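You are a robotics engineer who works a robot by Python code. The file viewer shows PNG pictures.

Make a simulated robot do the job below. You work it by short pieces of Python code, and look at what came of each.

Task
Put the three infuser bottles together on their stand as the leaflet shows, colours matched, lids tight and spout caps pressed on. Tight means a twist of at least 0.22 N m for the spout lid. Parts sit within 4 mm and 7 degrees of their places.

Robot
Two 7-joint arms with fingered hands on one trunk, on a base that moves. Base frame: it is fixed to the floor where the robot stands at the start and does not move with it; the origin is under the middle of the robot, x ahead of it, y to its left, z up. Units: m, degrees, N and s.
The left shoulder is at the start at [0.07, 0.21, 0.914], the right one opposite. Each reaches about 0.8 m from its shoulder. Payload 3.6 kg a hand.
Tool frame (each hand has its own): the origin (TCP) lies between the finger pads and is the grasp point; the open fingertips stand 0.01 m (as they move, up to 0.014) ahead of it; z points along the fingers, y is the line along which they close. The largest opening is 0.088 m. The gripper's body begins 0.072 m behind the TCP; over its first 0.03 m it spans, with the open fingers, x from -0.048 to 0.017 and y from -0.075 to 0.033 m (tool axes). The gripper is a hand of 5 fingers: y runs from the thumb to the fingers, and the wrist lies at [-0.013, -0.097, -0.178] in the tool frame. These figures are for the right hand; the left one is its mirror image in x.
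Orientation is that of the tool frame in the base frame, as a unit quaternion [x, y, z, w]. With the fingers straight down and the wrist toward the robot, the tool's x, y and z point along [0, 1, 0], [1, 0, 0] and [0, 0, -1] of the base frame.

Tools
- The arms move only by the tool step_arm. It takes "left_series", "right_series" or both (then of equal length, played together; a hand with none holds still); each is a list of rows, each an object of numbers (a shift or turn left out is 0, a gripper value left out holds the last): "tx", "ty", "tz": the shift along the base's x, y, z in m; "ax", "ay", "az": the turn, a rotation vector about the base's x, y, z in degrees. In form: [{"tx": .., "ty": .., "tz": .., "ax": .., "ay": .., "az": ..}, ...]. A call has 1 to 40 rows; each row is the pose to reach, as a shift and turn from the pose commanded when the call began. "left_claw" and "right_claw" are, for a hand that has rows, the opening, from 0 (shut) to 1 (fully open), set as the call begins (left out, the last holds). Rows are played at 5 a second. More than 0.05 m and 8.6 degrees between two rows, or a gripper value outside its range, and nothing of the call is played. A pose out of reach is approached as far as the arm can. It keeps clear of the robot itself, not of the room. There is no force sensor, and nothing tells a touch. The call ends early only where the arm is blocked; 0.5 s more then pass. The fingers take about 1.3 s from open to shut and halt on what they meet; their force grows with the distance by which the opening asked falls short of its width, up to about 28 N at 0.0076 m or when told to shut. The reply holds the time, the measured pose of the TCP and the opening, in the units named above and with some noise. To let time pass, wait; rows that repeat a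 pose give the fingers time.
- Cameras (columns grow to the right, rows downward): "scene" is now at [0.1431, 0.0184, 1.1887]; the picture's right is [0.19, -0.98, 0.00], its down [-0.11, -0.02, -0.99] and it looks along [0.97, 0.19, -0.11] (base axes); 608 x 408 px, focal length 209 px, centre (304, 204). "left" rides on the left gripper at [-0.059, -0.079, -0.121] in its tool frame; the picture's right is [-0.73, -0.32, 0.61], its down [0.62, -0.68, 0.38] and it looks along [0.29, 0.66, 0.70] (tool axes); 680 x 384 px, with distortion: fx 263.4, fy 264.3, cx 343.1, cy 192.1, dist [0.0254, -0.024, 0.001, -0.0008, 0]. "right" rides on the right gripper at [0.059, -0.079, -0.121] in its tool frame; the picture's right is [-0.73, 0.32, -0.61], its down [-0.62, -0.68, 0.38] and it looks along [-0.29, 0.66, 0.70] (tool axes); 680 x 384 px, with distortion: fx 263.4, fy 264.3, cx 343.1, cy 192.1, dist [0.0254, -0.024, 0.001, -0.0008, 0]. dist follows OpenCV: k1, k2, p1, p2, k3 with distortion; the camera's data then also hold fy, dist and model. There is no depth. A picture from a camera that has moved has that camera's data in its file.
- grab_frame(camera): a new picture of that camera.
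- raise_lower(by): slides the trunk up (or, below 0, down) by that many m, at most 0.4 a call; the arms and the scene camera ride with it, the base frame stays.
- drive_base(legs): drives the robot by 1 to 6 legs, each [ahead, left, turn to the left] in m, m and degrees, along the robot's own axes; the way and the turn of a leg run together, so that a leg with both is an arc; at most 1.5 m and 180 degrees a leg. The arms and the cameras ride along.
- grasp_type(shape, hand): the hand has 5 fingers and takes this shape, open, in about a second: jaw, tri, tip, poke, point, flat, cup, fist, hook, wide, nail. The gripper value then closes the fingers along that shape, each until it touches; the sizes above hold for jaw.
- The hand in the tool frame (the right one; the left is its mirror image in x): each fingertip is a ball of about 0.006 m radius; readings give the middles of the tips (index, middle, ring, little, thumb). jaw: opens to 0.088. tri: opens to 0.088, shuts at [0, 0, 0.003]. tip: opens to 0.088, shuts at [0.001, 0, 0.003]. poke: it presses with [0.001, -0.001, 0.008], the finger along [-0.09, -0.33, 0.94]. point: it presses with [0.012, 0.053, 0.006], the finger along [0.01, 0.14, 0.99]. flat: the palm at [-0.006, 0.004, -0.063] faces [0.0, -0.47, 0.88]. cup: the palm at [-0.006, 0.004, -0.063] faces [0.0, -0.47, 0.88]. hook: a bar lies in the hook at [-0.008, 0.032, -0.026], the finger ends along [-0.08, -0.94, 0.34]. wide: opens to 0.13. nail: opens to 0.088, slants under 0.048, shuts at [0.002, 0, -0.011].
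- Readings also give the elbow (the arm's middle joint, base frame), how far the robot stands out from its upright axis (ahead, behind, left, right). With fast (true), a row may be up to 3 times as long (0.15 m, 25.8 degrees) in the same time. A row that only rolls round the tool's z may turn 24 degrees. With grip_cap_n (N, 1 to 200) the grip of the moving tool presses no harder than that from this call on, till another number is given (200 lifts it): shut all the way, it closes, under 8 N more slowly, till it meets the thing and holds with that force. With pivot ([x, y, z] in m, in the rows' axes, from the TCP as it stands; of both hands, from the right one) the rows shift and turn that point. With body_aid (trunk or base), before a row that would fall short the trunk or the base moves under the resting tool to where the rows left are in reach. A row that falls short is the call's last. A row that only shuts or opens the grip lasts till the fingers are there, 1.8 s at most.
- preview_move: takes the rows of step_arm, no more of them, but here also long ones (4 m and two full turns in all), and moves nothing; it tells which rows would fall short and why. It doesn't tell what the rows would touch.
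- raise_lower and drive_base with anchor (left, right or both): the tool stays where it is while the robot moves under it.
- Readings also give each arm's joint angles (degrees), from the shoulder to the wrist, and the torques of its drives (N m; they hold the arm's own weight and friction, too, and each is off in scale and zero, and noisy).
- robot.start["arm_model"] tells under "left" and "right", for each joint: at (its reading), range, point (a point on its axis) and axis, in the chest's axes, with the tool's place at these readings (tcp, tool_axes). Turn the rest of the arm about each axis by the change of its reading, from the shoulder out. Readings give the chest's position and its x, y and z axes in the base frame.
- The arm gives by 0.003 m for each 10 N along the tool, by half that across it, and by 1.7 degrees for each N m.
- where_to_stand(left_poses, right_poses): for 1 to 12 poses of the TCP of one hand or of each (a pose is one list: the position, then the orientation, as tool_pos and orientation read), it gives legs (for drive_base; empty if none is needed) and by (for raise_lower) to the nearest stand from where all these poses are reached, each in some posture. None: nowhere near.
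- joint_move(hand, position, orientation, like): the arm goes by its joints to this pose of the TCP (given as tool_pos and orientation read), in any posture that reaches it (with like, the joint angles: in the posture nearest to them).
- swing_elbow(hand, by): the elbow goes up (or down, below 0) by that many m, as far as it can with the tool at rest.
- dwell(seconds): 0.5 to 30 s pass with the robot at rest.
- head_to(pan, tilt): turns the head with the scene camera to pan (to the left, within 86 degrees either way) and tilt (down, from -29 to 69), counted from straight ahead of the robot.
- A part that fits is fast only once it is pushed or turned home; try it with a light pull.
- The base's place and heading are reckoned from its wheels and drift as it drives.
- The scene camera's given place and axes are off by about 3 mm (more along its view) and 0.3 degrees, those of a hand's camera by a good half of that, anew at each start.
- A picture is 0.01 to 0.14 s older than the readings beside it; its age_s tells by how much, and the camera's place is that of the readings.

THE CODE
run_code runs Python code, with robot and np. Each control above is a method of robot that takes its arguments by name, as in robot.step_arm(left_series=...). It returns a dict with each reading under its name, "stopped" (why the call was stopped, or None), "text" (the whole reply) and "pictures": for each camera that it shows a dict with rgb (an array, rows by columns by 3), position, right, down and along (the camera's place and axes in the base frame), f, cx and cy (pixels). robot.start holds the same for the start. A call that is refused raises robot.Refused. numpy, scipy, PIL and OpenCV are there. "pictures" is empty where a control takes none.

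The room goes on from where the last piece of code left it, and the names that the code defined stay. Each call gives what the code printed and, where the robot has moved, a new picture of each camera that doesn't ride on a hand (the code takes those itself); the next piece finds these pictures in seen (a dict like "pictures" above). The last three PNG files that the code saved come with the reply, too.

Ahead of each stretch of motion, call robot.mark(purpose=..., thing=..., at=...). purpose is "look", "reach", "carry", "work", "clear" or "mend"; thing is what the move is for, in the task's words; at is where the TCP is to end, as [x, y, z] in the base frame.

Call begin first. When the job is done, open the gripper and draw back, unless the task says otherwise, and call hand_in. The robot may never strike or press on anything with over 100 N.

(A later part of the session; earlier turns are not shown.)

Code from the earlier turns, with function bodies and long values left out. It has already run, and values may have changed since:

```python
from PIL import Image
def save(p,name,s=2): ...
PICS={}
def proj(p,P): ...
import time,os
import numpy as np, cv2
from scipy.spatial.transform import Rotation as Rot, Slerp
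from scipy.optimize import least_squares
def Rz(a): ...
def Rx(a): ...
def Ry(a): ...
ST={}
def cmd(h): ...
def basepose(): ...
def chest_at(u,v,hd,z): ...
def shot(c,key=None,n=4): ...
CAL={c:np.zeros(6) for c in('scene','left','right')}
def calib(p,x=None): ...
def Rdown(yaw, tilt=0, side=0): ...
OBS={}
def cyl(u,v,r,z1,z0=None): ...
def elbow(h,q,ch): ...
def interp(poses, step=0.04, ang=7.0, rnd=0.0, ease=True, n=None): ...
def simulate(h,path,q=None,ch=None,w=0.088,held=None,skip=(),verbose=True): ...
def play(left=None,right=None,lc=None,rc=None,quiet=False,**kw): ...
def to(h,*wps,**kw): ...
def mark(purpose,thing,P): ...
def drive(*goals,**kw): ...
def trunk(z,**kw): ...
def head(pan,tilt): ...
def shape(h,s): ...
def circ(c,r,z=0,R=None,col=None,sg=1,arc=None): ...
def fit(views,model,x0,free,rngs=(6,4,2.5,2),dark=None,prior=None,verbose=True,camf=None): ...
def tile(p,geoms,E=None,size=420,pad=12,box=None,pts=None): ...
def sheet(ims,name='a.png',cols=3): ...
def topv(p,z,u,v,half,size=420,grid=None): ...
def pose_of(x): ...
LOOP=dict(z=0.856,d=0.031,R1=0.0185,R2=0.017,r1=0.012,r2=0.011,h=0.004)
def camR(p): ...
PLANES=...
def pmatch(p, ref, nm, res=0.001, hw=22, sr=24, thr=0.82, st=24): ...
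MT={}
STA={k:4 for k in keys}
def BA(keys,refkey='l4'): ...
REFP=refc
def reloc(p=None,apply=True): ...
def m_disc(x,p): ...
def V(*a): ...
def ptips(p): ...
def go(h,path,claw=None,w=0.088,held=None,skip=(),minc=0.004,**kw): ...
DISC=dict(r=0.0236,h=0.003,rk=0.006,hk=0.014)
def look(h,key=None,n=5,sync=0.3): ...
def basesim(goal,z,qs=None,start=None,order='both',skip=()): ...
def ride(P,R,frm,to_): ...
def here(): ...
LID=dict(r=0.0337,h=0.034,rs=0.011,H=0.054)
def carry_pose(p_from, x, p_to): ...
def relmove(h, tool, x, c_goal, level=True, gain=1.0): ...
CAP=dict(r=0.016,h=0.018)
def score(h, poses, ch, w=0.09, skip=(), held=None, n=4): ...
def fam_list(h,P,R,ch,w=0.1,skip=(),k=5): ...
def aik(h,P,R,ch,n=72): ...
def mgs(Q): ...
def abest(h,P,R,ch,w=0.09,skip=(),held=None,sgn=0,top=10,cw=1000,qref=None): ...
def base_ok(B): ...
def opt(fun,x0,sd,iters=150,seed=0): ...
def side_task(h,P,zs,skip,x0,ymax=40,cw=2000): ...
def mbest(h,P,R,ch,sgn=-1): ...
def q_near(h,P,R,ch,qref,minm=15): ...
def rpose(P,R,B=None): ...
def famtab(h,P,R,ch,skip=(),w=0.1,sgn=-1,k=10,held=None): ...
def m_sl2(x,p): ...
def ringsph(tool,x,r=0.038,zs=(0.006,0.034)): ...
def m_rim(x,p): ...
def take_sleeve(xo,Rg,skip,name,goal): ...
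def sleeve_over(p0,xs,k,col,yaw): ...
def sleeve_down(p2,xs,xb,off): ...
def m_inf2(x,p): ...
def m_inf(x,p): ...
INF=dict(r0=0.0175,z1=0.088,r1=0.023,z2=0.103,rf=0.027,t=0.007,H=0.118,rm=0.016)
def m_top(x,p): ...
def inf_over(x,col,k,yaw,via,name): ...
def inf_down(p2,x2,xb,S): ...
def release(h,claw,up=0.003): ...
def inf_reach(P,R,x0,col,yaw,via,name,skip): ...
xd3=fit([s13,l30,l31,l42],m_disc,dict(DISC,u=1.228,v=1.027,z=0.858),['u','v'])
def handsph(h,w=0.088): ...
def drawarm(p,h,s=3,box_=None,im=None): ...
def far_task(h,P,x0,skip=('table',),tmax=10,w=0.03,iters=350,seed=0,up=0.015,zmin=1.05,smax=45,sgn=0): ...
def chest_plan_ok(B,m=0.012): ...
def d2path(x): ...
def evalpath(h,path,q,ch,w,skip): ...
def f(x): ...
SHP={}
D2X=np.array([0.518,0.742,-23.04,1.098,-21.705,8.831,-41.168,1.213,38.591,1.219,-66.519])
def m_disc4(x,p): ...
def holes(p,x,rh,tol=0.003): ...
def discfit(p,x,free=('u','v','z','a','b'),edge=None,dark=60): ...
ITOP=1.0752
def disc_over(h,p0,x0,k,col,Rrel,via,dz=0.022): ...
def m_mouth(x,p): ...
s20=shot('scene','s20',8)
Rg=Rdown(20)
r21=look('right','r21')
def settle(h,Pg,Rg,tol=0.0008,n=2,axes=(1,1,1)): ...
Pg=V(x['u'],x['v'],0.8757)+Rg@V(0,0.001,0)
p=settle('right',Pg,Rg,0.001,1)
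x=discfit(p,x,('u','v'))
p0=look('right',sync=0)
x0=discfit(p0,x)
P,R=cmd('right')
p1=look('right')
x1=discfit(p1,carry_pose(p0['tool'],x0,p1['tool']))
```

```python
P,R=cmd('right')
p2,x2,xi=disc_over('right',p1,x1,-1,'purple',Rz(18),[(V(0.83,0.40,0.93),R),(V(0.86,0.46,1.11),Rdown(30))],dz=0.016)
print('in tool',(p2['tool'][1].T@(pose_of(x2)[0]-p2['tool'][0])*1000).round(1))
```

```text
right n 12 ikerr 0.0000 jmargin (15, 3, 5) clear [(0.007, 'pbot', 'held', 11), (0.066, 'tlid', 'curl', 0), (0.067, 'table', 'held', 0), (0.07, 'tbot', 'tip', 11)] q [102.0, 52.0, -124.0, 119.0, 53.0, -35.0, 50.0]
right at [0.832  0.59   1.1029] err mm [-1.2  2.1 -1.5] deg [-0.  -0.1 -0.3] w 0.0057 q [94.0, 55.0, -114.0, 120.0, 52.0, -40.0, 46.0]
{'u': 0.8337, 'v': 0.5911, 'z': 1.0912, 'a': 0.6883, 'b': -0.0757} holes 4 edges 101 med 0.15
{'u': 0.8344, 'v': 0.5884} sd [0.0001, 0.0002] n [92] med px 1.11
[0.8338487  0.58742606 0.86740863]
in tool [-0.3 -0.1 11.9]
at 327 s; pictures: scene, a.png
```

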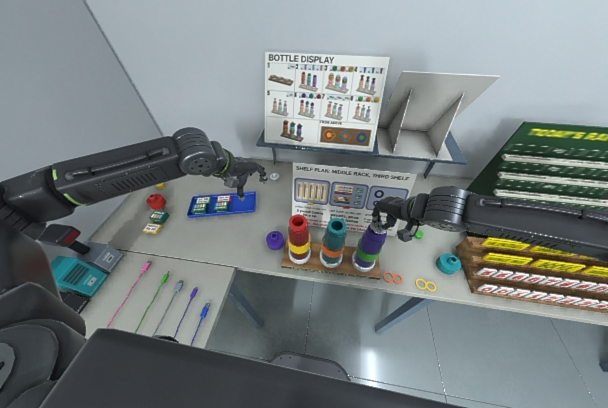

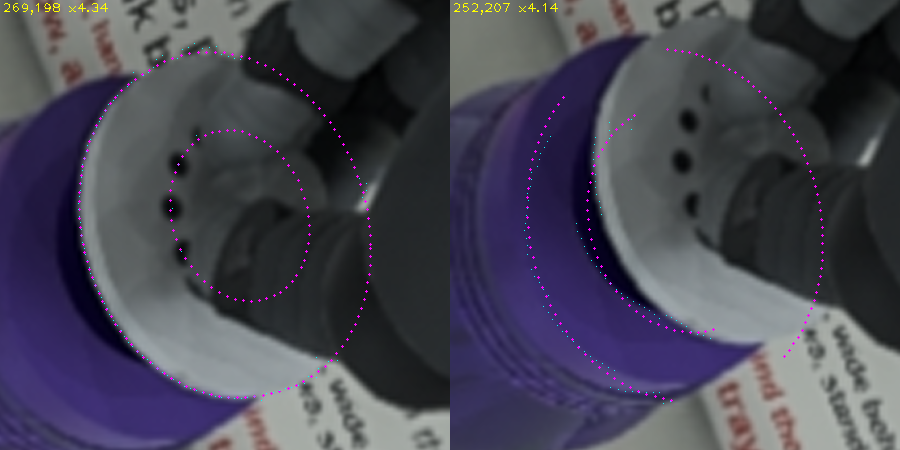

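```python
x2=carry_pose(p1['tool'],x1,p2['tool']);print(pose_of(x2)[0]);x2=discfit(p2,x2,('u','v','a','b'))
def disc_down(h,p2,x2,c):
    Pn,Rn=relmove(h,p2['tool'],x2,c)
    play(**{h:[(Pn+[0,0,0.012],Rn)]});p=settle(h,tcp_goal(p2,x2,c)+[0,0,0.011],Rn,0.001,1)
    P,R=cmd(h);play(**{h:[(P-[0,0,d],R) for d in(0.004,0.008,0.011,0.0125)]});print(ST[h+'_joint torques'])
    p=look(h,sync=0);x3=discfit(p,carry_pose(p2['tool'],x2,p['tool']));sheet([x3['_im']]);print('goal',c);return p,x3
def tcp_goal(p2,x2,c):
    c0,Rs=pose_of(x2);M=Rot.align_vectors([[0,0,1]],[Rs[:,2]])[0].as_matrix();return np.array(c)+M@(p2['tool'][0]-c0)
p3,x3=disc_down('right',p2,x2,V(0.8327,0.5895,ITOP))
```

```text
[0.83384308 0.59082515 1.0899236 ]
{'u': 0.8344, 'v': 0.5911, 'a': 0.9155, 'b': 0.1213} holes 5 edges 99 med 0.17
right at [0.832  0.5868 1.1016] err mm [ 0.6 -0.7  0.3] deg [ 0.1 -0.1 -0.1] w 0.0057 q [94.0, 55.0, -114.0, 120.0, 52.0, -40.0, 46.0]
settled err mm [ 2.3 -1.2 -0.3]
right at [0.8323 0.5892 1.0884] err mm [-1.  -0.6  2.3] deg [ 0.1  0.1 -0.1] w 0.0056 q [92.0, 54.0, -114.0, 118.0, 49.0, -39.0, 47.0]
[9.27, -0.05, 3.63, 0.19, -0.08, 0.19, 0.02]
{'u': 0.8334, 'v': 0.5887, 'z': 1.0778, 'a': -0.5724, 'b': -1.0995} holes 5 edges 95 med 0.11
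goal [0.8327 0.5895 1.0752]
at 330 s; pictures: scene, a.png
```

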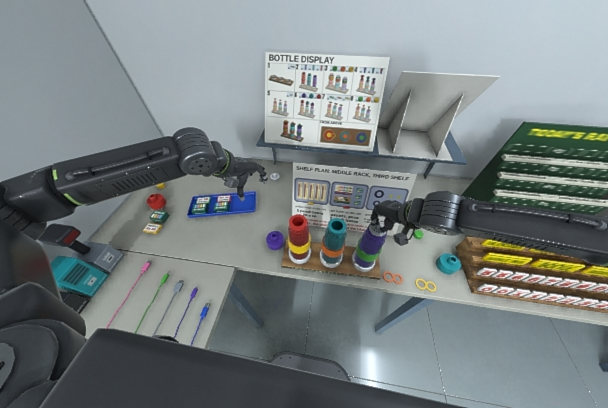

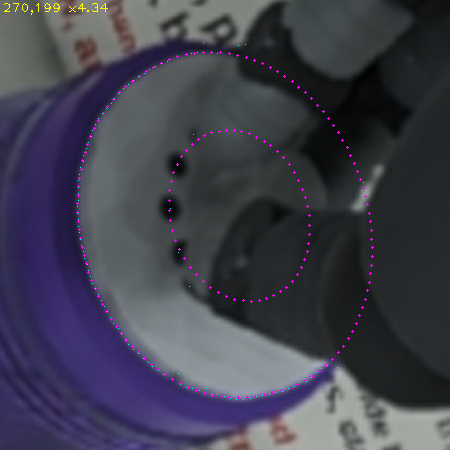

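```python
P,R=release('right',0.32,0.001)
mark('clear','strainer',(0.70,0.36,1.28))
go('right',to('right',(P+[0,0,0.045],R),step=0.02),w=0.03,skip=('pbot',))
r22=look('right','r22');x4=discfit(r22,dict(x3,z=ITOP,a=0,b=0),('u','v','z','a','b'),'white');sheet([x4['_im']])
OBS['pbot']=cyl(0.833,0.589,0.033,1.09,0.86)
RPARK=((0.36,-0.36,-0.10),Rdown(45,5,-10))
go('right',to('right',rpose(*RPARK)),w=0.03)
def f(x):
    x=x.copy();x[5]=0
    if not chest_plan_ok(x[:4]) or abs(x[6])>44 or x[3]<1.04:return (-200,)
    ch=chest_at(*x[:4]);wp=d2path(x);Q=aik('left',*wp[0],ch,36);Q=Q[(Q[:,1]>5)&(Q[:,5]<0)&(Q[:,2]<20)]
    if len(Q)==0:return (-100,)
    i=np.abs(Q[:,2]-x[10]).argmin()
    r=evalpath('left',interp(wp,step=0.06,ease=False),Q[i],ch,0.06,('table','disc3'));return (r[0],r[1:3],Q[i].round(),r[3].round())
SHP['left']='tip';G2=V(1.264,0.6885,0.8615)
x,r=opt(f,D2X,[0.012,0.015,6,0.03,8,0,4,0.015,10,0.02,15],400,1);print(x.round(3).tolist(),r)
H,N=handsph('left',0.06);R=Rdown(x[4],0,x[6]);zz=(H[:,:3]@R.T+G2)[:,2]-H[:,3]-0.85;print(sorted(zip(zz.round(3),N))[:6])
```

```text
right at [0.833  0.5875 1.0874] err mm [-0.3 -2.3  0.3] deg [-0.   0.1 -0.1] w 0.0267 q [92.0, 54.0, -114.0, 118.0, 49.0, -39.0, 47.0]
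right n 4 ikerr 0.0000 jmargin (33, 3, 0) clear [(0.061, 'tbot', 'tip', 0), (0.107, 'psl', 'tip', 0), (0.122, 'tsl', 'tip', 0), (0.154, 'CHEST', 'upper', 0)] q [98.0, 54.0, -113.0, 121.0, 58.0, -42.0, 43.0]
right at [0.8329 0.5881 1.1311] err mm [-0.4 -1.6 -1. ] deg [-0.   0.1 -0.1] w 0.0271 q [99.0, 55.0, -114.0, 121.0, 58.0, -42.0, 43.0]
{'u': 0.8313, 'v': 0.5896, 'z': 1.0775, 'a': 0.4428, 'b': 3.2035} holes 11 edges 120 med 0.16
right n 9 ikerr 0.0000 jmargin (11, 6, 8) clear [(0.043, 'pbot', 'tip', 0), (0.096, 'tbot', 'tip', 0), (0.153, 'psl', 'tip', 0), (0.162, 'CHEST', 'upper', 0)] q [124.0, 109.0, -102.0, 131.0, 103.0, -70.0, -25.0]
right at [0.7112 0.3651 1.2741] err mm [-0.9 -0.1  0.3] deg [-0.1  0.   0. ] w 0.0271 q [123.0, 108.0, -101.0, 130.0, 103.0, -70.0, -24.0]
[0.539, 0.727, -20.519, 1.043, -5.096, 8.831, -43.71, 1.201, 33.01, 1.188, -81.959] (30.4, (31, (0.038, 'shelf', 'wrist')), array([ 79.,  49., -83.,  75.,  85., -32.,  56.]), array([ 81., 121., -83., 110.,  92., -33.,  61.]))
[(np.float64(0.001), 'curl'), (np.float64(0.004), 'tip'), (np.float64(0.004), 'tip'), (np.float64(0.006), 'curl'), (np.float64(0.01), 'curl'), (np.float64(0.014), 'curl')]
at 335 s; pictures: scene, a.png
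```

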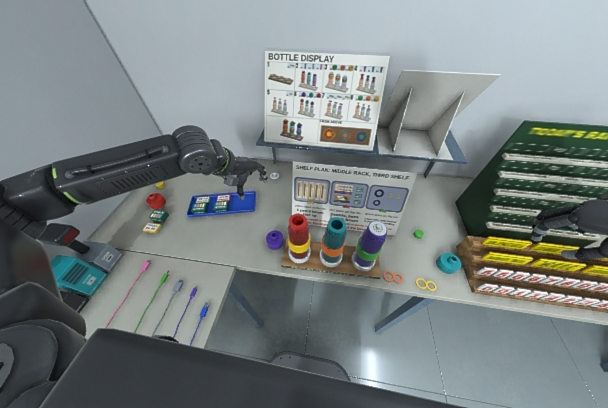

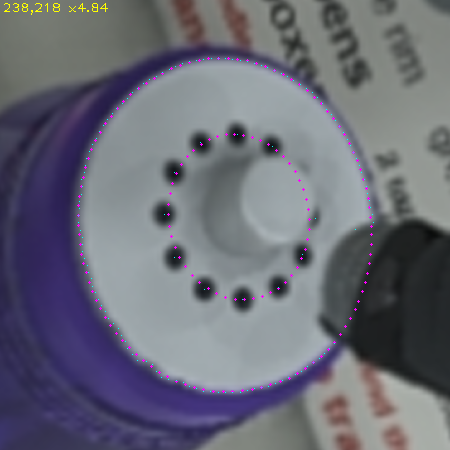

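```python
def f2(x):
    x=x.copy();x[3]=1.09;x[6]=-39;return f(x)
x,r=opt(f2,x,[0.012,0.015,6,0,8,0,0,0.015,10,0.02,15],400,2);x[3]=1.09;x[5]=0;x[6]=-39;D2X=x;print(x.round(3).tolist(),r)
DB=tuple(D2X[:4]);chD=chest_at(*DB);wp=d2path(D2X);qE=r[3]
G3=V(1.2228,1.0284,0.8615);R3=wp[3][1]
simulate('left',interp([wp[4],(G3+[-0.02,0.01,0.05],R3),(G3,R3)]),q=qE,ch=chD,w=0.06,skip=('table',))
simulate('left',interp(wp[::-1],rnd=0.5),q=qE,ch=chD,w=0.06,skip=('table',))
P,R=ride(*wp[4],DB,here());print(P)
pl_=to('left',(P,R));s=simulate('left',pl_,w=0.06);print(elbow('left',s['q'],chD),elbow('left',qE,chD))
basesim(DB[:3],DB[3],{'left':s['q']},order='drive')
```

```text
[0.539, 0.727, -20.519, 1.09, -5.096, 0.0, -39.0, 1.201, 33.01, 1.188, -81.959] (22.400000000000002, (32, (0.028, 'shelf', 'wrist')), array([ 74.,  47., -82.,  73.,  78., -32.,  57.]), array([ 68., 120., -83., 110.,  85., -24.,  67.]))
left n 6 ikerr 0.0000 jmargin (31, 2, 0) clear [(0.022, 'shelf', 'cam', 3), (0.041, 'leaflet', 'cam', 3), (0.048, 'tray', 'flange', 5), (0.058, 'post1', 'fing', 5)] q [64.0, 90.0, -82.0, 92.0, 65.0, -23.0, 83.0]
left n 14 ikerr 0.0000 jmargin (30, 2, 0) clear [(0.024, 'board', 'fore', 12), (0.027, 'shelf', 'wrist', 10), (0.033, 'wall', 'fing', 13), (0.037, 'rib2b', 'cam', 9)] q [74.0, 46.0, -82.0, 73.0, 78.0, -32.0, 57.0]
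[0.72275254 1.30067032 1.2215    ]
left n 14 ikerr 0.0000 jmargin (27, 6, 0) clear [(0.133, 'till', 'curl', 13), (0.135, 'rbot', 'tip', 0), (0.176, 'CHEST', 'upper', 0), (0.177, 'board', 'fing', 0)] q [76.0, 120.0, -87.0, 110.0, 84.0, -28.0, 65.0]
[0.66087438 1.20434307 1.12225344] [0.66672689 1.20199156 1.14164451]
base move: [(0.014, 'chest', 'table', '', 0.93), (0.042, 'chest', 'stand', '', 0.87), (0.056, 'left', 'traybox', 'curl', 1.0), (0.057, 'chest', 'sockred', '', 0.87), (0.059, 'chest', 'rsl', '', 0.67)]
at 335 s; pictures: none, as the robot has not moved
```

```python
SHP={}
mark('reach','strainer under the shelf',G3)
RPARK=((0.36,-0.36,-0.05),Rdown(45,10,-10))
pr_=to('right',rpose(*RPARK));simulate('right',pr_)
shape('left','tip')
play(left=to('left',(P,R)),right=pr_,lc=0.7)
if basesim(DB[:3],DB[3],order='drive')>0.01:
    drive(DB[:3]);head(40,45);reloc();print(here())
    if basesim(basepose(),DB[3])>0.007:
        trunk(DB[3]);l46=look('left','l46');s21=shot('scene','s21');print(here(),ST['left_fingertips'])
        xd3=fit([l46],m_disc,xd3,['u','v']);save(l46,'left.png',1)
```

```text
right n 2 ikerr 0.0000 jmargin (9, 6, 1) clear [(0.189, 'CHEST', 'upper', 0), (0.256, 'HEAD', 'upper', 0), (0.266, 'pbot', 'tip', 0), (0.351, 'tbot', 'tip', 0)] q [125.0, 107.0, -95.0, 127.0, 110.0, -72.0, -25.0]
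left at [0.7234 1.3024 1.2225] err mm [0.6 1.8 1. ] deg [ 0.  -0.1 -0.1] w 0.0621 q [77.0, 120.0, -87.0, 110.0, 84.0, -28.0, 64.0]
right at [0.7108 0.3626 1.3218] err mm [ 0.5 -1.2  1.1] deg [-0.2 -0.1  0.1] w 0.0271 q [122.0, 108.0, -92.0, 127.0, 111.0, -71.0, -26.0]
base move: [(0.014, 'chest', 'table', '', 0.93), (0.042, 'chest', 'stand', '', 0.87), (0.056, 'left', 'traybox', 'curl', 1.0), (0.057, 'chest', 'sockred', '', 0.87), (0.059, 'chest', 'rsl', '', 0.67)]
base [  0.543   0.724 -20.346]
drift [-0.0019  0.0001 -0.0104] n 237 med 0.03
[  0.54112178   0.72396236 -20.35620918   1.3739    ]
base move: [(0.012, 'chest', 'table', '', 0.8), (0.04, 'chest', 'stand', '', 0.73), (0.055, 'chest', 'sockred', '', 0.67), (0.057, 'chest', 'rsl', '', 0.33), (0.058, 'left', 'traybox', 'curl', 1.0)]
chest z 1.0918
[  0.54112178   0.72396236 -20.35620918   1.0918    ] [[-0.0002, 0.0369, 0.0031], [0.007, -0.0032, -0.0397], [0.0209, -0.0054, -0.0467], [0.0306, -0.0071, -0.0522], [0.0002, -0.0375, 0.0029]]
{'u': 1.2233, 'v': 1.0277} sd [0.0001, 0.0001] n [94] med px 0.13
at 348 s; pictures: scene, left.png
```

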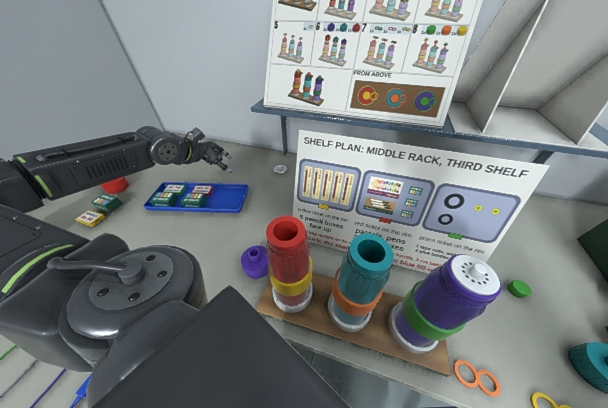

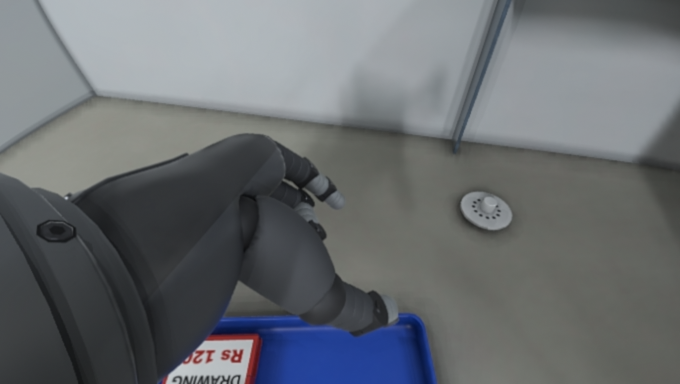

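```python
TIPM=V(0,0,0.003)
def tcp_for_tip(c,R): return np.array(c,float)-R@TIPM
Pg=tcp_for_tip((xd3['u'],xd3['v'],0.8597),R3)
go('left',to('left',(V(1.15,1.10,0.905),R3),(Pg+[-0.005,0.005,0.028],R3),rnd=0.6,step=0.03),w=0.062,skip=('table',))
l47=look('left','l47')
x=fit([l47,l46],m_disc4,dict(xd3),['u','v','z']);x1=discfit(l47,dict(x,rh=DISC['rh']),('u','v'),'white')
sheet([tile(l47,[circ(pose_of(x)[0],0.0236)],size=500,pad=45,pts=ptips(l47)[[0,4]])])
```

```text
left n 7 ikerr 0.0000 jmargin (30, 2, 0) clear [(0.032, 'shelf', 'cam', 6), (0.035, 'tray', 'tip', 2), (0.048, 'leaflet', 'cam', 6), (0.054, 'traybox', 'curl', 0)] q [76.0, 92.0, -90.0, 94.0, 70.0, -27.0, 78.0]
left at [1.2198 1.0332 0.8894] err mm [ 2.4 -1.2 -0.6] deg [ 0.  -0.1  0. ] w 0.0621 q [74.0, 92.0, -87.0, 95.0, 70.0, -27.0, 78.0]
{'u': 1.2268, 'v': 1.0263, 'z': 0.8551} sd [0.0003, 0.0001, 0.0004] n [106, 92] med px 0.34
{'u': 1.227, 'v': 1.0265} holes 11 edges 74 med 0.37
at 350 s; pictures: scene, a.png
```

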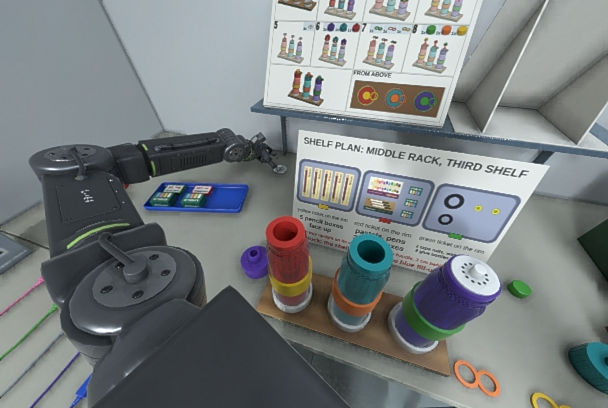

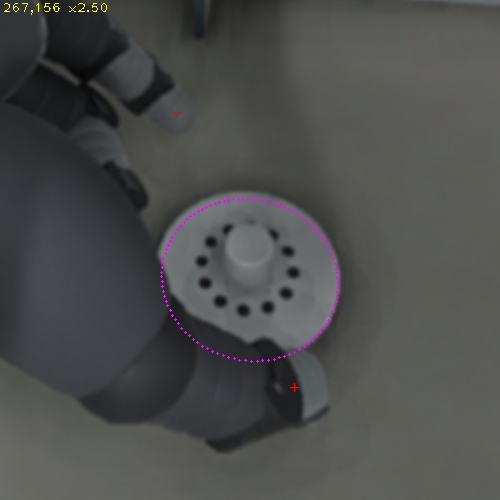

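```python
keys=['wl2','wr2','ws2','l4','l18','l19','l22','l26','l27','l33','l39','l42','l45','r4','r5','r6','r8','r10','r12','r15','r16','r22','s4','s7','s8','s10','s19','s21']
for k in keys:
    MT[k]=sum([pmatch(PICS[k],REFP,nm,sr=10) for nm in PLANES],[]);STA.setdefault(k,4)
print({k:len(MT[k]) for k in keys})
t=time.time();C2,PL2,refc2,Sd2=BA(keys);print(time.time()-t)
print({c:np.r_[CAL[c][:3]*1000,np.degrees(CAL[c][3:])].round(2) for c in CAL})
```

```text
{'wl2': 210, 'wr2': 114, 'ws2': 232, 'l4': 240, 'l18': 138, 'l19': 38, 'l22': 7, 'l26': 5, 'l27': 0, 'l33': 61, 'l39': 123, 'l42': 52, 'l45': 138, 'r4': 205, 'r5': 63, 'r6': 15, 'r8': 13, 'r10': 15, 'r12': 15, 'r15': 192, 'r16': 9, 'r22': 109, 's4': 233, 's7': 239, 's8': 235, 's10': 224, 's19': 221, 's21': 186}
scene [ 0.1  1.6 -1.7] [-0.02 -0.11  0.12] sd [0.6 0.7 0.8] [0.05 0.06 0.05]
left [0.2 0.5 2.8] [ 0.09 -0.21 -0.07] sd [0.4 0.5 0.7] [0.05 0.05 0.05]
right [ 0.9  0.  -0.5] [ 0.12 -0.1   0.02] sd [0.5 0.5 0.7] [0.06 0.05 0.05]
[[-0.0016 -0.0014 -0.    ]
 [-0.0021 -0.0025  0.0006]] {2: array([ 0.0009,  0.0028, -0.026 ])}
{'wl2': 0.08, 'wr2': 0.12, 'ws2': 0.11, 'l18': 0.17, 'l19': 0.25, 'l22': 0.21, 'l26': 0.64, 'l33': 0.22, 'l39': 0.15, 'l42': 0.22, 'l45': 0.18, 'r4': 0.1, 'r5': 0.25, 'r6': 0.16, 'r8': 0.37, 'r10': 0.29, 'r12': 0.37, 'r15': 0.12, 'r16': 0.21, 'r22': 0.18, 's4': 0.12, 's7': 0.1, 's8': 0.12, 's10': 0.11, 's19': 0.1, 's21': 0.12}
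35.32326316833496
{'scene': array([ 0.08,  1.07, -0.8 , -0.04, -0.05,  0.16]), 'left': array([-0.23, -0.2 ,  3.69,  0.1 , -0.2 , -0.05]), 'right': array([ 0.51, -0.21,  0.54,  0.07, -0.08,  0.07])}
at 350 s; pictures: none, as the robot has not moved
```

```python
for c in C2: CAL[c]=C2[c].copy()
for k in PICS:
    if 'raw' in PICS[k]: PICS[k]=calib(PICS[k])
REFP=refc2
for nm,(O_,n_) in zip(['board','leaf'],PL2):
    n_=n_/np.linalg.norm(n_);PLANES[nm]=tuple(P-n_*((P-O_)@n_) for P in PLANES[nm])
reloc(PICS['s21'],False)
l46,l47,l31=PICS['l46'],PICS['l47'],PICS['l31']
for z in (0.855,0.858):
    for p in (l31,l46,l47): print(z,end=' ');discfit(p,dict(DISC,u=1.224,v=1.0275,z=z),('u','v','rh','r'),'white')
for z in (0.858,):
    for k in ('r12','r8','r5'): print(z,end=' ');discfit(PICS[k],dict(DISC,u=0.8947,v=0.715,z=z),('u','v','rh','r'),'white')
```

```text
drift [-0.0004  0.      0.0041] n 186 med 0.05
0.855 {'u': 1.2243, 'v': 1.0256, 'rh': 0.0121, 'r': 0.024} holes 10 edges 79 med 0.09
0.855 {'u': 1.2255, 'v': 1.0257, 'rh': 0.0121, 'r': 0.024} holes 10 edges 83 med 0.11
0.855 {'u': 1.2257, 'v': 1.0263, 'rh': 0.0122, 'r': 0.0242} holes 11 edges 72 med 0.12
0.858 {'u': 1.2221, 'v': 1.0274, 'rh': 0.0119, 'r': 0.0237} holes 10 edges 77 med 0.08
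0.858 {'u': 1.2225, 'v': 1.027, 'rh': 0.0119, 'r': 0.0237} holes 10 edges 82 med 0.11
0.858 {'u': 1.224, 'v': 1.0263, 'rh': 0.012, 'r': 0.0237} holes 11 edges 74 med 0.10
0.858 {'u': 0.8945, 'v': 0.7149, 'rh': 0.0119, 'r': 0.0236} holes 11 edges 124 med 0.18
0.858 {'u': 0.8947, 'v': 0.7153, 'rh': 0.0119, 'r': 0.0236} holes 10 edges 140 med 0.14
0.858 {'u': 0.8934, 'v': 0.7145, 'rh': 0.012, 'r': 0.0237} holes 11 edges 91 med 0.12
at 350 s; pictures: none, as the robot has not moved
```

```python
import inspect
import types
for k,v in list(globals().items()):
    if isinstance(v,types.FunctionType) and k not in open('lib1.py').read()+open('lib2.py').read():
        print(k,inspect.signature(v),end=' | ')
print()
print('TIPM',TIPM,'DISC',DISC,'LID',LID,'LOOP',LOOP,'CAP',CAP,'INF',INF)
print('D2X',D2X,'DB',DB,'wp',[(np.round(w[0],3)) for w in wp])
print({k:v for k,v in ST.items() if k!='text'})
pL=look('left',sync=0);pS=shot('scene')
Image.fromarray(pL['rgb']).resize((1360,768),Image.BICUBIC).save('a.png');Image.fromarray(pS['rgb']).resize((1216,816),Image.BICUBIC).save('b.png')
```

```text
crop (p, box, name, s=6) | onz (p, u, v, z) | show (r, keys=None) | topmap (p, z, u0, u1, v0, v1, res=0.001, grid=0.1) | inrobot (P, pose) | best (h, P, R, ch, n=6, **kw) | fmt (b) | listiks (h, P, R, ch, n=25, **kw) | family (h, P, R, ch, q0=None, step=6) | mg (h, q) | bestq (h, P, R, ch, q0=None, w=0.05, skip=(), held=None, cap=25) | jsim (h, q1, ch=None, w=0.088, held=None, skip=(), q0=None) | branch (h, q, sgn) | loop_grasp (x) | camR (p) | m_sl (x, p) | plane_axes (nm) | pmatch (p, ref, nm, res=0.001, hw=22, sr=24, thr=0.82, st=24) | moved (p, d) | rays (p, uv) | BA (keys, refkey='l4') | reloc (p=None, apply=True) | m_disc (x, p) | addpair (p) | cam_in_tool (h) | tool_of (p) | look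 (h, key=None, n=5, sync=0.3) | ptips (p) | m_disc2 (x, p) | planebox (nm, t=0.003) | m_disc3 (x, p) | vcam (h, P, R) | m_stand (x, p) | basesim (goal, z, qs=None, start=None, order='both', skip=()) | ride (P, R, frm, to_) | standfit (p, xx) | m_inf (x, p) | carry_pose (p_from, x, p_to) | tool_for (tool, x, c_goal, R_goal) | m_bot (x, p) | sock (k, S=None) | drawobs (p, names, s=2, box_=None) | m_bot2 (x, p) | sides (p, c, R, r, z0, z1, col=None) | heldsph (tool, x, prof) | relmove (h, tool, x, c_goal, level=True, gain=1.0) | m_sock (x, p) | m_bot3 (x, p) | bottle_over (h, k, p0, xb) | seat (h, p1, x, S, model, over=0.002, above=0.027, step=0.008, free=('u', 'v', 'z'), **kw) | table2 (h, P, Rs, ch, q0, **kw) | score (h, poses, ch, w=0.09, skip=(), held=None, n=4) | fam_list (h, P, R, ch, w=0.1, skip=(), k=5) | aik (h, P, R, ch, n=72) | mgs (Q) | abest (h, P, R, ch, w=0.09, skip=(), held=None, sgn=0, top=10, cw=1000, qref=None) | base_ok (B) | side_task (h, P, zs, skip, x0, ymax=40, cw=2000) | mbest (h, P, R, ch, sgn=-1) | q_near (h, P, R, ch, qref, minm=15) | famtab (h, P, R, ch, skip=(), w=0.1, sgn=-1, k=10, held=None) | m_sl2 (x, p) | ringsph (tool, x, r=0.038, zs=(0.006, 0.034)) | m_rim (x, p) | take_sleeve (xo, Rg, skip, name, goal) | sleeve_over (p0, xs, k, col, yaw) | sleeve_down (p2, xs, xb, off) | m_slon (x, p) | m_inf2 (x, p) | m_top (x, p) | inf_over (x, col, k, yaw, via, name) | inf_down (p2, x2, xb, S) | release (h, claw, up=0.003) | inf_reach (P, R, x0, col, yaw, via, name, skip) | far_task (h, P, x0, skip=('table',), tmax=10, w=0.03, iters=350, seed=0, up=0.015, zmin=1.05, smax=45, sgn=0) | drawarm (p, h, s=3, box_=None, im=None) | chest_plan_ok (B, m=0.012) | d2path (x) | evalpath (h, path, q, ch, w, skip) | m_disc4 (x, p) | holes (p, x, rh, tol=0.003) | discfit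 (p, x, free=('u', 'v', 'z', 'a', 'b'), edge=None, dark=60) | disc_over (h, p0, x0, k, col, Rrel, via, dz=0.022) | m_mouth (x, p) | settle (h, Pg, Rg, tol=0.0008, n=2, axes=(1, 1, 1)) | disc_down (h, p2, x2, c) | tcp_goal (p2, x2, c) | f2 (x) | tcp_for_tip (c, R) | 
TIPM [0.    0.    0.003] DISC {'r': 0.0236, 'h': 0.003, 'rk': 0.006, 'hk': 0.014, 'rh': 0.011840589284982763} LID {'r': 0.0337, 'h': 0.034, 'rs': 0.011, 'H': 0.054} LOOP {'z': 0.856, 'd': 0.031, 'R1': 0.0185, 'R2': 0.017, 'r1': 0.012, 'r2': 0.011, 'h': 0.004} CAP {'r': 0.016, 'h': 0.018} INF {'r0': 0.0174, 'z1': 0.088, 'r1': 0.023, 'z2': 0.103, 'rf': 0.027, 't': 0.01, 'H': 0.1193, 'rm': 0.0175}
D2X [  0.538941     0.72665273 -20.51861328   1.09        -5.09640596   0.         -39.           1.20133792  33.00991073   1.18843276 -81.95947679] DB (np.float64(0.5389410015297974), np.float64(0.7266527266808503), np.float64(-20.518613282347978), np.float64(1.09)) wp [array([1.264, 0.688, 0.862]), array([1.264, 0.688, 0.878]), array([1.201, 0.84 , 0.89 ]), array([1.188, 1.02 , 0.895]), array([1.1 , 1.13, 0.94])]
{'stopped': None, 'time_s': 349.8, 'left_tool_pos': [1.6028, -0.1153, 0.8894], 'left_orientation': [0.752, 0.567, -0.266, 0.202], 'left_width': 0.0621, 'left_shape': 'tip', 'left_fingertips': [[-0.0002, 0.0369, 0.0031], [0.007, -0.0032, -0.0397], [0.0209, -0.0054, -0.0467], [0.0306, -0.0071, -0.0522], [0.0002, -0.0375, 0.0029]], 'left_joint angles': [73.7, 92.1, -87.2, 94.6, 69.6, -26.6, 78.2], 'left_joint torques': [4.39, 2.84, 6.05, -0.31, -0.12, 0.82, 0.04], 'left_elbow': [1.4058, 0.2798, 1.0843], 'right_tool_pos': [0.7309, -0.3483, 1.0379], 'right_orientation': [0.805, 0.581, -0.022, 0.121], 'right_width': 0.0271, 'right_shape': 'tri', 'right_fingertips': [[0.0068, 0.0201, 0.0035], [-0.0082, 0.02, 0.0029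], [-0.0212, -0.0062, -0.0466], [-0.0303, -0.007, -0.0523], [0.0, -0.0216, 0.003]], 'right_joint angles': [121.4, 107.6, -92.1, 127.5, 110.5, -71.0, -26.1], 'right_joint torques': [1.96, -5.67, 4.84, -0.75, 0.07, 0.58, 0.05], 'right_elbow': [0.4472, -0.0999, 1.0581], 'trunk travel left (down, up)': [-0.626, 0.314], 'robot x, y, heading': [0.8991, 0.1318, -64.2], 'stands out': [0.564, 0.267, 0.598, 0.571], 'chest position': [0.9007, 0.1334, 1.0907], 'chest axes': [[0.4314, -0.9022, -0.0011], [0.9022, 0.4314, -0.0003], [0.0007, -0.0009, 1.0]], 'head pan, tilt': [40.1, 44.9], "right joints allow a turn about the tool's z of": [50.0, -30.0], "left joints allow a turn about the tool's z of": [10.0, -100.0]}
at 350 s; pictures: a.png, b.png
```

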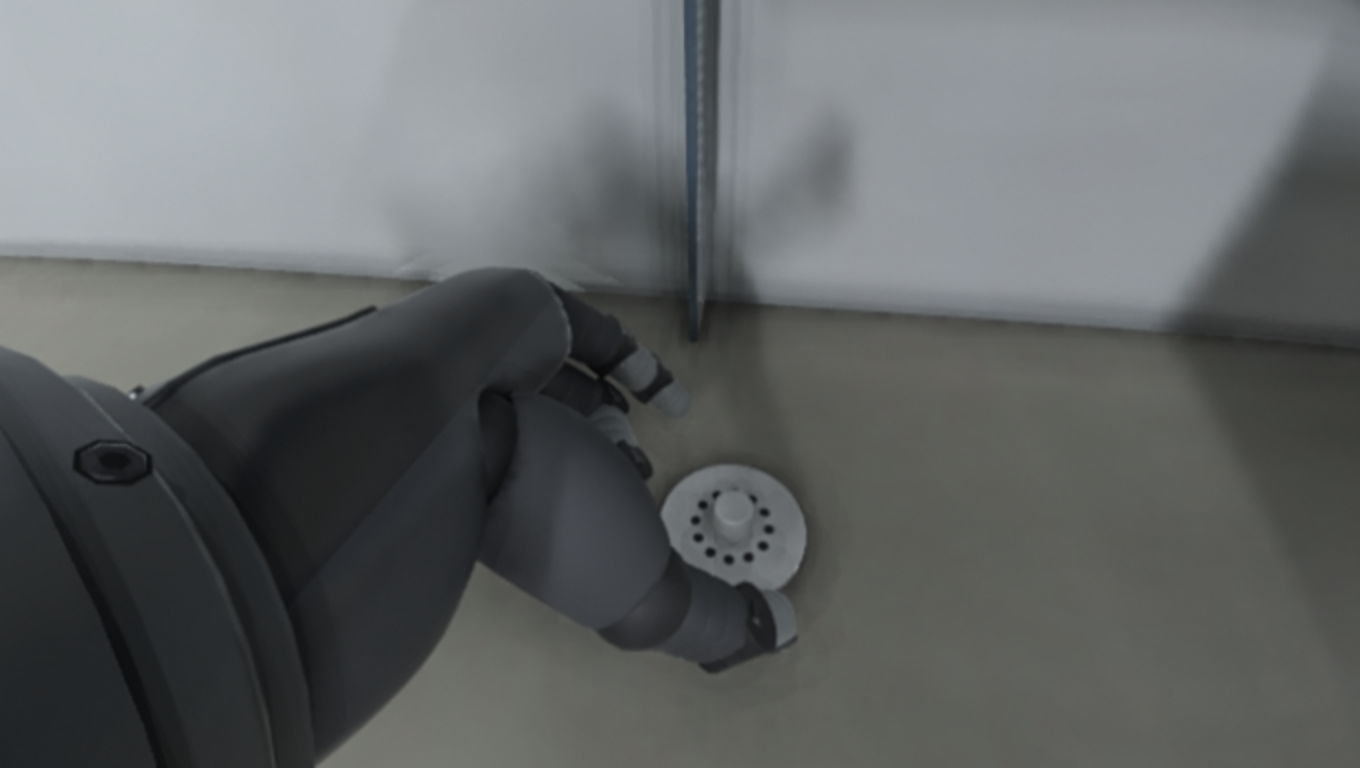

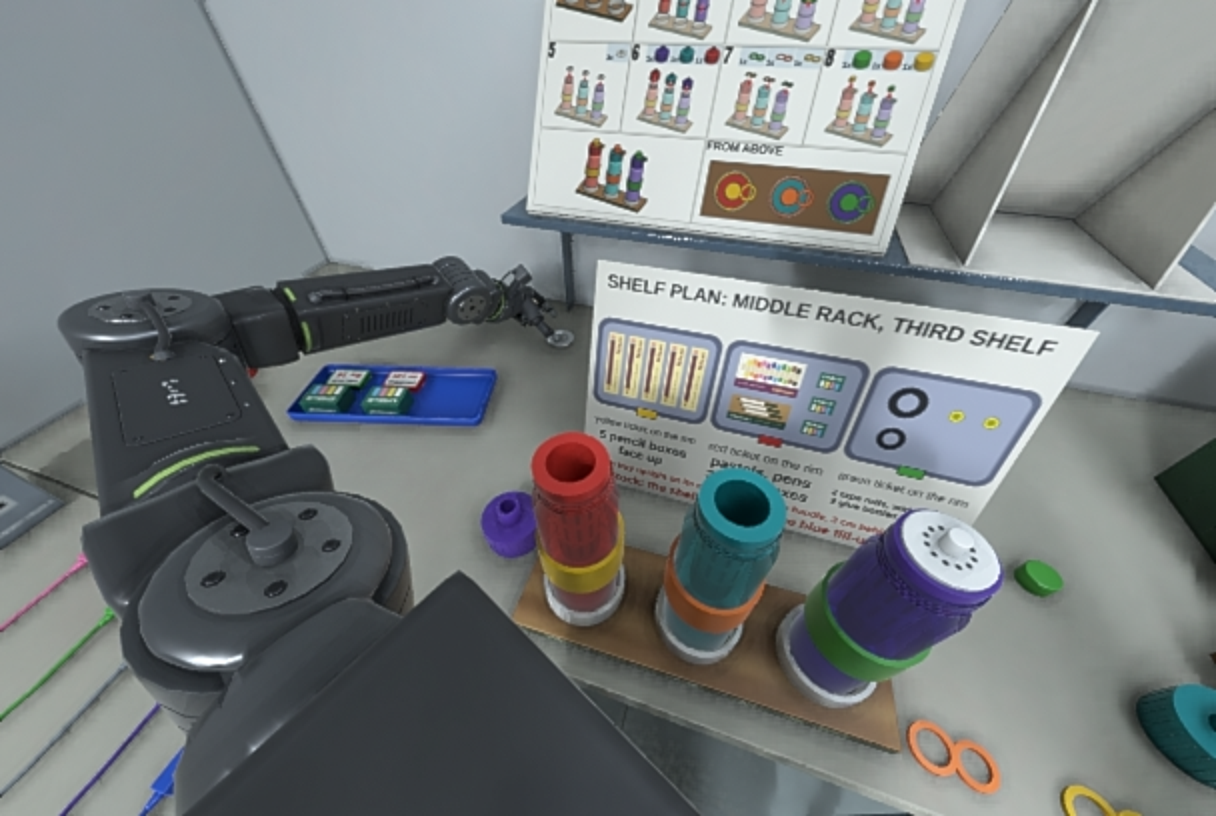

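```python
xd=discfit(pL,dict(DISC,u=1.224,v=1.0263,z=0.858),free=('u','v'))
sheet([xd['_im']])
print(pL['tool'][0],np.degrees(Rot.from_matrix(pL['tool'][1]@R3.T).as_rotvec()))
Pg=tcp_for_tip((xd['u'],xd['v'],0.8595),R3);print(Pg,cmd('left')[0])
path=to('left',(Pg+[0,0,0.004],R3),step=0.015)
simulate('left',path,w=0.062)
print(R3)
```

```text
{'u': 1.2241, 'v': 1.0262} holes 11 edges 77 med 0.18
[1.21921419 1.03428515 0.88908979] [-0.03036418 -0.13700313 -0.05480767]
[1.22320769 1.02790024 0.86183144] [1.21794794 1.03436916 0.8897479 ]
left n 2 ikerr 0.0000 jmargin (56, 6, 0) clear [(0.009, 'table', 'curl', 1), (0.043, 'shelf', 'cam', 0), (0.052, 'tray', 'flange', 1), (0.057, 'post1', 'fing', 1)] q [72.0, 90.0, -89.0, 93.0, 66.0, -24.0, 82.0]
[[-0.36381164  0.88365531  0.29460886]
 [ 0.68672916  0.46813811 -0.55610231]
 [-0.62932039  0.         -0.77714596]]
at 350 s; pictures: a.png
```

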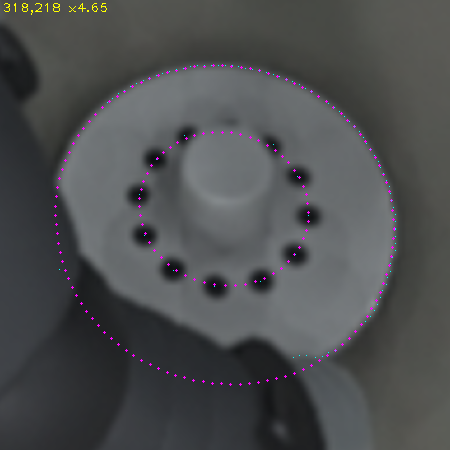

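```python
mark('reach','strainer under the shelf',Pg)
P,R=cmd('left');off=P-pL['tool'][0]
go('left',to('left',(Pg+off,R3),step=0.012),w=0.062)
p=settle('left',Pg,R3,0.0007,2)
xd2=discfit(p,xd,free=('u','v'))
T=ptips(p);print('tips',T[[0,4]].round(4),'mid',T[[0,4]].mean(0).round(4))
Image.fromarray(p['rgb']).resize((1360,768),Image.BICUBIC).save('a.png')
```

```text
left n 4 ikerr 0.0000 jmargin (55, 6, 0) clear [(0.006, 'table', 'curl', 3), (0.037, 'shelf', 'cam', 0), (0.048, 'tray', 'flange', 3), (0.052, 'leaflet', 'cam', 0)] q [72.0, 90.0, -89.0, 93.0, 65.0, -23.0, 83.0]
left at [1.2221 1.029  0.8613] err mm [ 0.1  1.  -1.2] deg [ 0.  -0.1  0. ] w 0.0621 q [71.0, 90.0, -89.0, 93.0, 64.0, -23.0, 84.0]
settled err mm [ 1.2 -0.8 -1.3]
{'u': 1.2236, 'v': 1.0262} holes 11 edges 25 med 0.16
tips [[1.258  1.0425 0.8584]
 [1.1921 1.0081 0.858 ]] mid [1.225  1.0253 0.8582]
at 352 s; pictures: scene, a.png
```

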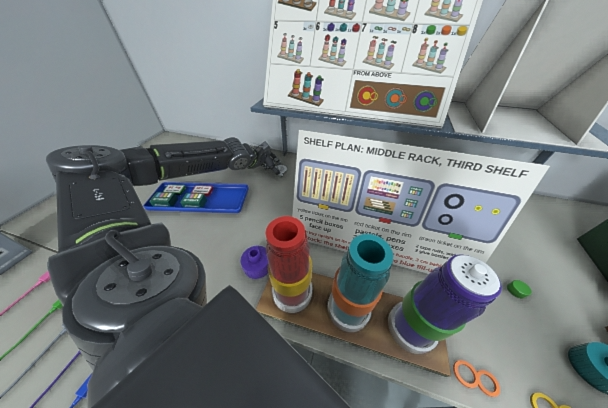

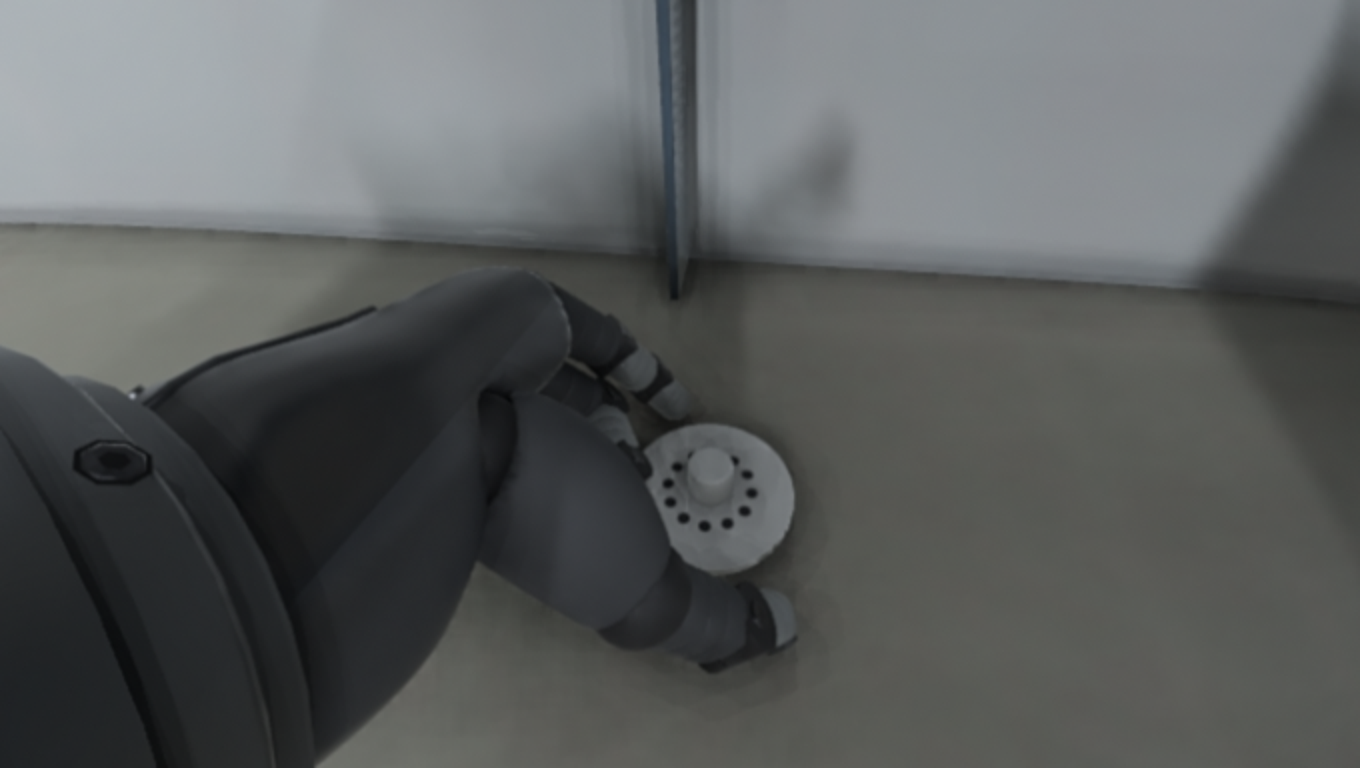

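```python
P,R=cmd('left');P=P+V(-0.0005,0.0006,0.0008)
play(left=[(P,R)],quiet=True)
play(left=[(P,R)],lc=0,grip_cap_n=5)
p0=look('left',sync=0);x0=discfit(p0,xd2,free=('u','v','z','a','b'))
T=ptips(p0);print('tips',T[[0,4]].round(4),'mid',T[[0,4]].mean(0).round(4),ST['left_width'])
sheet([x0['_im']])
```

```text
left at [1.2231 1.0263 0.8614] err mm [ 0.6 -0.8 -0.7] deg [ 0.  -0.1  0. ] w 0.0423 q [71.0, 90.0, -89.0, 93.0, 64.0, -23.0, 84.0]
{'u': 1.2202, 'v': 1.0253, 'z': 0.8582, 'a': 0.1716, 'b': -0.7417} holes 11 edges 61 med 0.11
tips [[1.2459 1.0388 0.8597]
 [1.1967 1.0135 0.8603]] mid [1.2213 1.0261 0.86  ] 0.0423
at 355 s; pictures: scene, a.png
```

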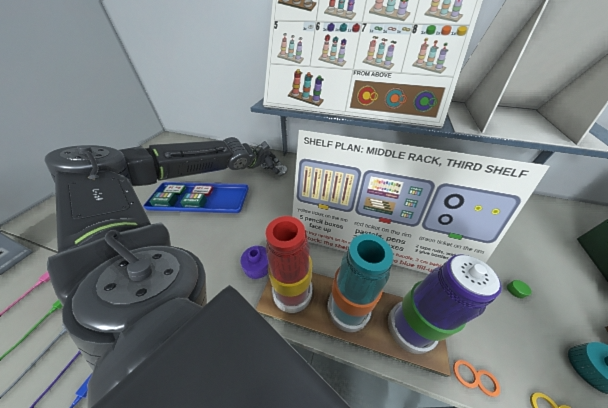

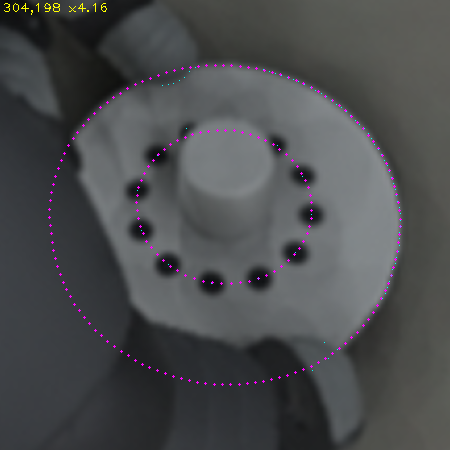

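```python
mark('carry','strainer for the red bottle',V(0.8224,0.8175,1.08))
P,R=cmd('left');play(left=[(P+[0,0,d],R) for d in (0.005,0.012,0.018)])
p1=look('left',sync=0);x1=discfit(p1,carry_pose(p0['tool'],x0,p1['tool']))
def inhand(p,x):
    c,Rr=pose_of(x);P,R=p['tool'];return (R.T@(c-P)*1000).round(1),(R.T@Rr[:,2]).round(3)
print(inhand(p0,x0),inhand(p1,x1))
import time;time.sleep(2.0)
p1b=look('left',sync=0);x1b=discfit(p1b,x1);print(inhand(p1b,x1b),ST['left_width'],ST['time_s'])
sheet([x1['_im'],x1b['_im']])
```

```text
left at [1.2227 1.0269 0.8802] err mm [ 0.2 -0.2  0.1] deg [ 0.  -0.1  0. ] w 0.0355 q [72.0, 91.0, -87.0, 94.0, 67.0, -26.0, 81.0]
{'u': 1.2207, 'v': 1.0235, 'z': 0.8765, 'a': 0.1236, 'b': -0.928} holes 5 edges 55 med 1.44
(array([ 1.1, -2.9,  3.6]), array([-0.627, -0.012, -0.779])) (array([ 1.1, -2.9,  3.6]), array([-0.627, -0.012, -0.779]))
{'u': 1.2203, 'v': 1.0238, 'z': 0.8766, 'a': 6.5051, 'b': -0.2219} holes 5 edges 57 med 0.82
(array([ 1.4, -3.1,  3.3]), array([-0.704, -0.054, -0.708])) 0.0355 355.8
at 356 s; pictures: scene, a.png
```

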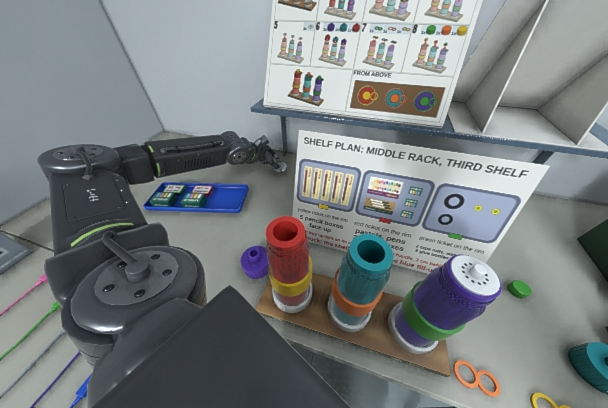

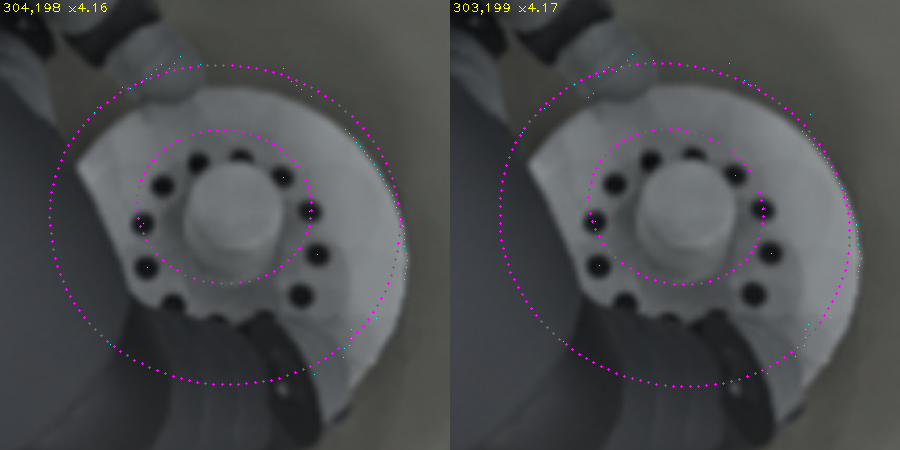

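```python
Image.fromarray(p1b['rgb'][150:340,260:460]).resize((1200,1140),Image.BICUBIC).save('b.png')
T=ptips(p1b);print('tips',T[[0,4]].round(4),ST['left_fingertips'])
# holes by blob
g=cv2.cvtColor(p1b['rgb'],cv2.COLOR_RGB2GRAY).astype(np.float32)
seeds=np.array([(651,161),(693,155),(735,175),(763,208),(771,253),(753,294),(598,265),(595,221),(614,183)],float);seeds[:,0]-=450
uv=seeds/4.17+[303,199];print(uv.round(1))
ks=np.array([0,1,2,3,4,5,9,10,11])
def res(z):
    c=z[:3];R=Rx(z[3])@Ry(z[4]);a=z[5]-ks*np.pi/6
    return (proj(p1b,c+np.c_[DISC['rh']*np.cos(a),DISC['rh']*np.sin(a),a*0+0.003]@R.T)-uv).ravel()
for a0,b0 in((0,0),(10,-20),(-10,20),(20,-40)):
    r=least_squares(res,[1.22,1.023,0.876,a0,b0,0.8],x_scale=[.001,.001,.001,1,1,.02]);print(r.x.round(4),np.abs(r.fun).mean())
```

```text
tips [[1.2432 1.0342 0.8778]
 [1.1999 1.0119 0.878 ]] [[-0.0006, 0.022, 0.0034], [0.0073, -0.0019, -0.0464], [0.0211, -0.0038, -0.0533], [0.032, -0.0049, -0.0584], [-0.0003, -0.0267, 0.0027]]
[[351.2 237.6]
 [361.3 236.2]
 [371.3 241. ]
 [378.1 248.9]
 [380.  259.7]
 [375.7 269.5]
 [338.5 262.5]
 [337.8 252. ]
 [342.3 242.9]]
[ 1.2167  1.0226  0.875   2.7909 -8.1492  0.5089] 0.13001200983702038
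[ 1.2167  1.0226  0.875   2.791  -8.1492  0.5089] 0.1300119528854585
[ 1.2167  1.0226  0.875   2.791  -8.1492  0.5089] 0.13001191782057553
[  1.2192   1.0225   0.875    1.1395 -54.3907   0.4917] 0.3501979032546056
at 356 s; pictures: b.png
```

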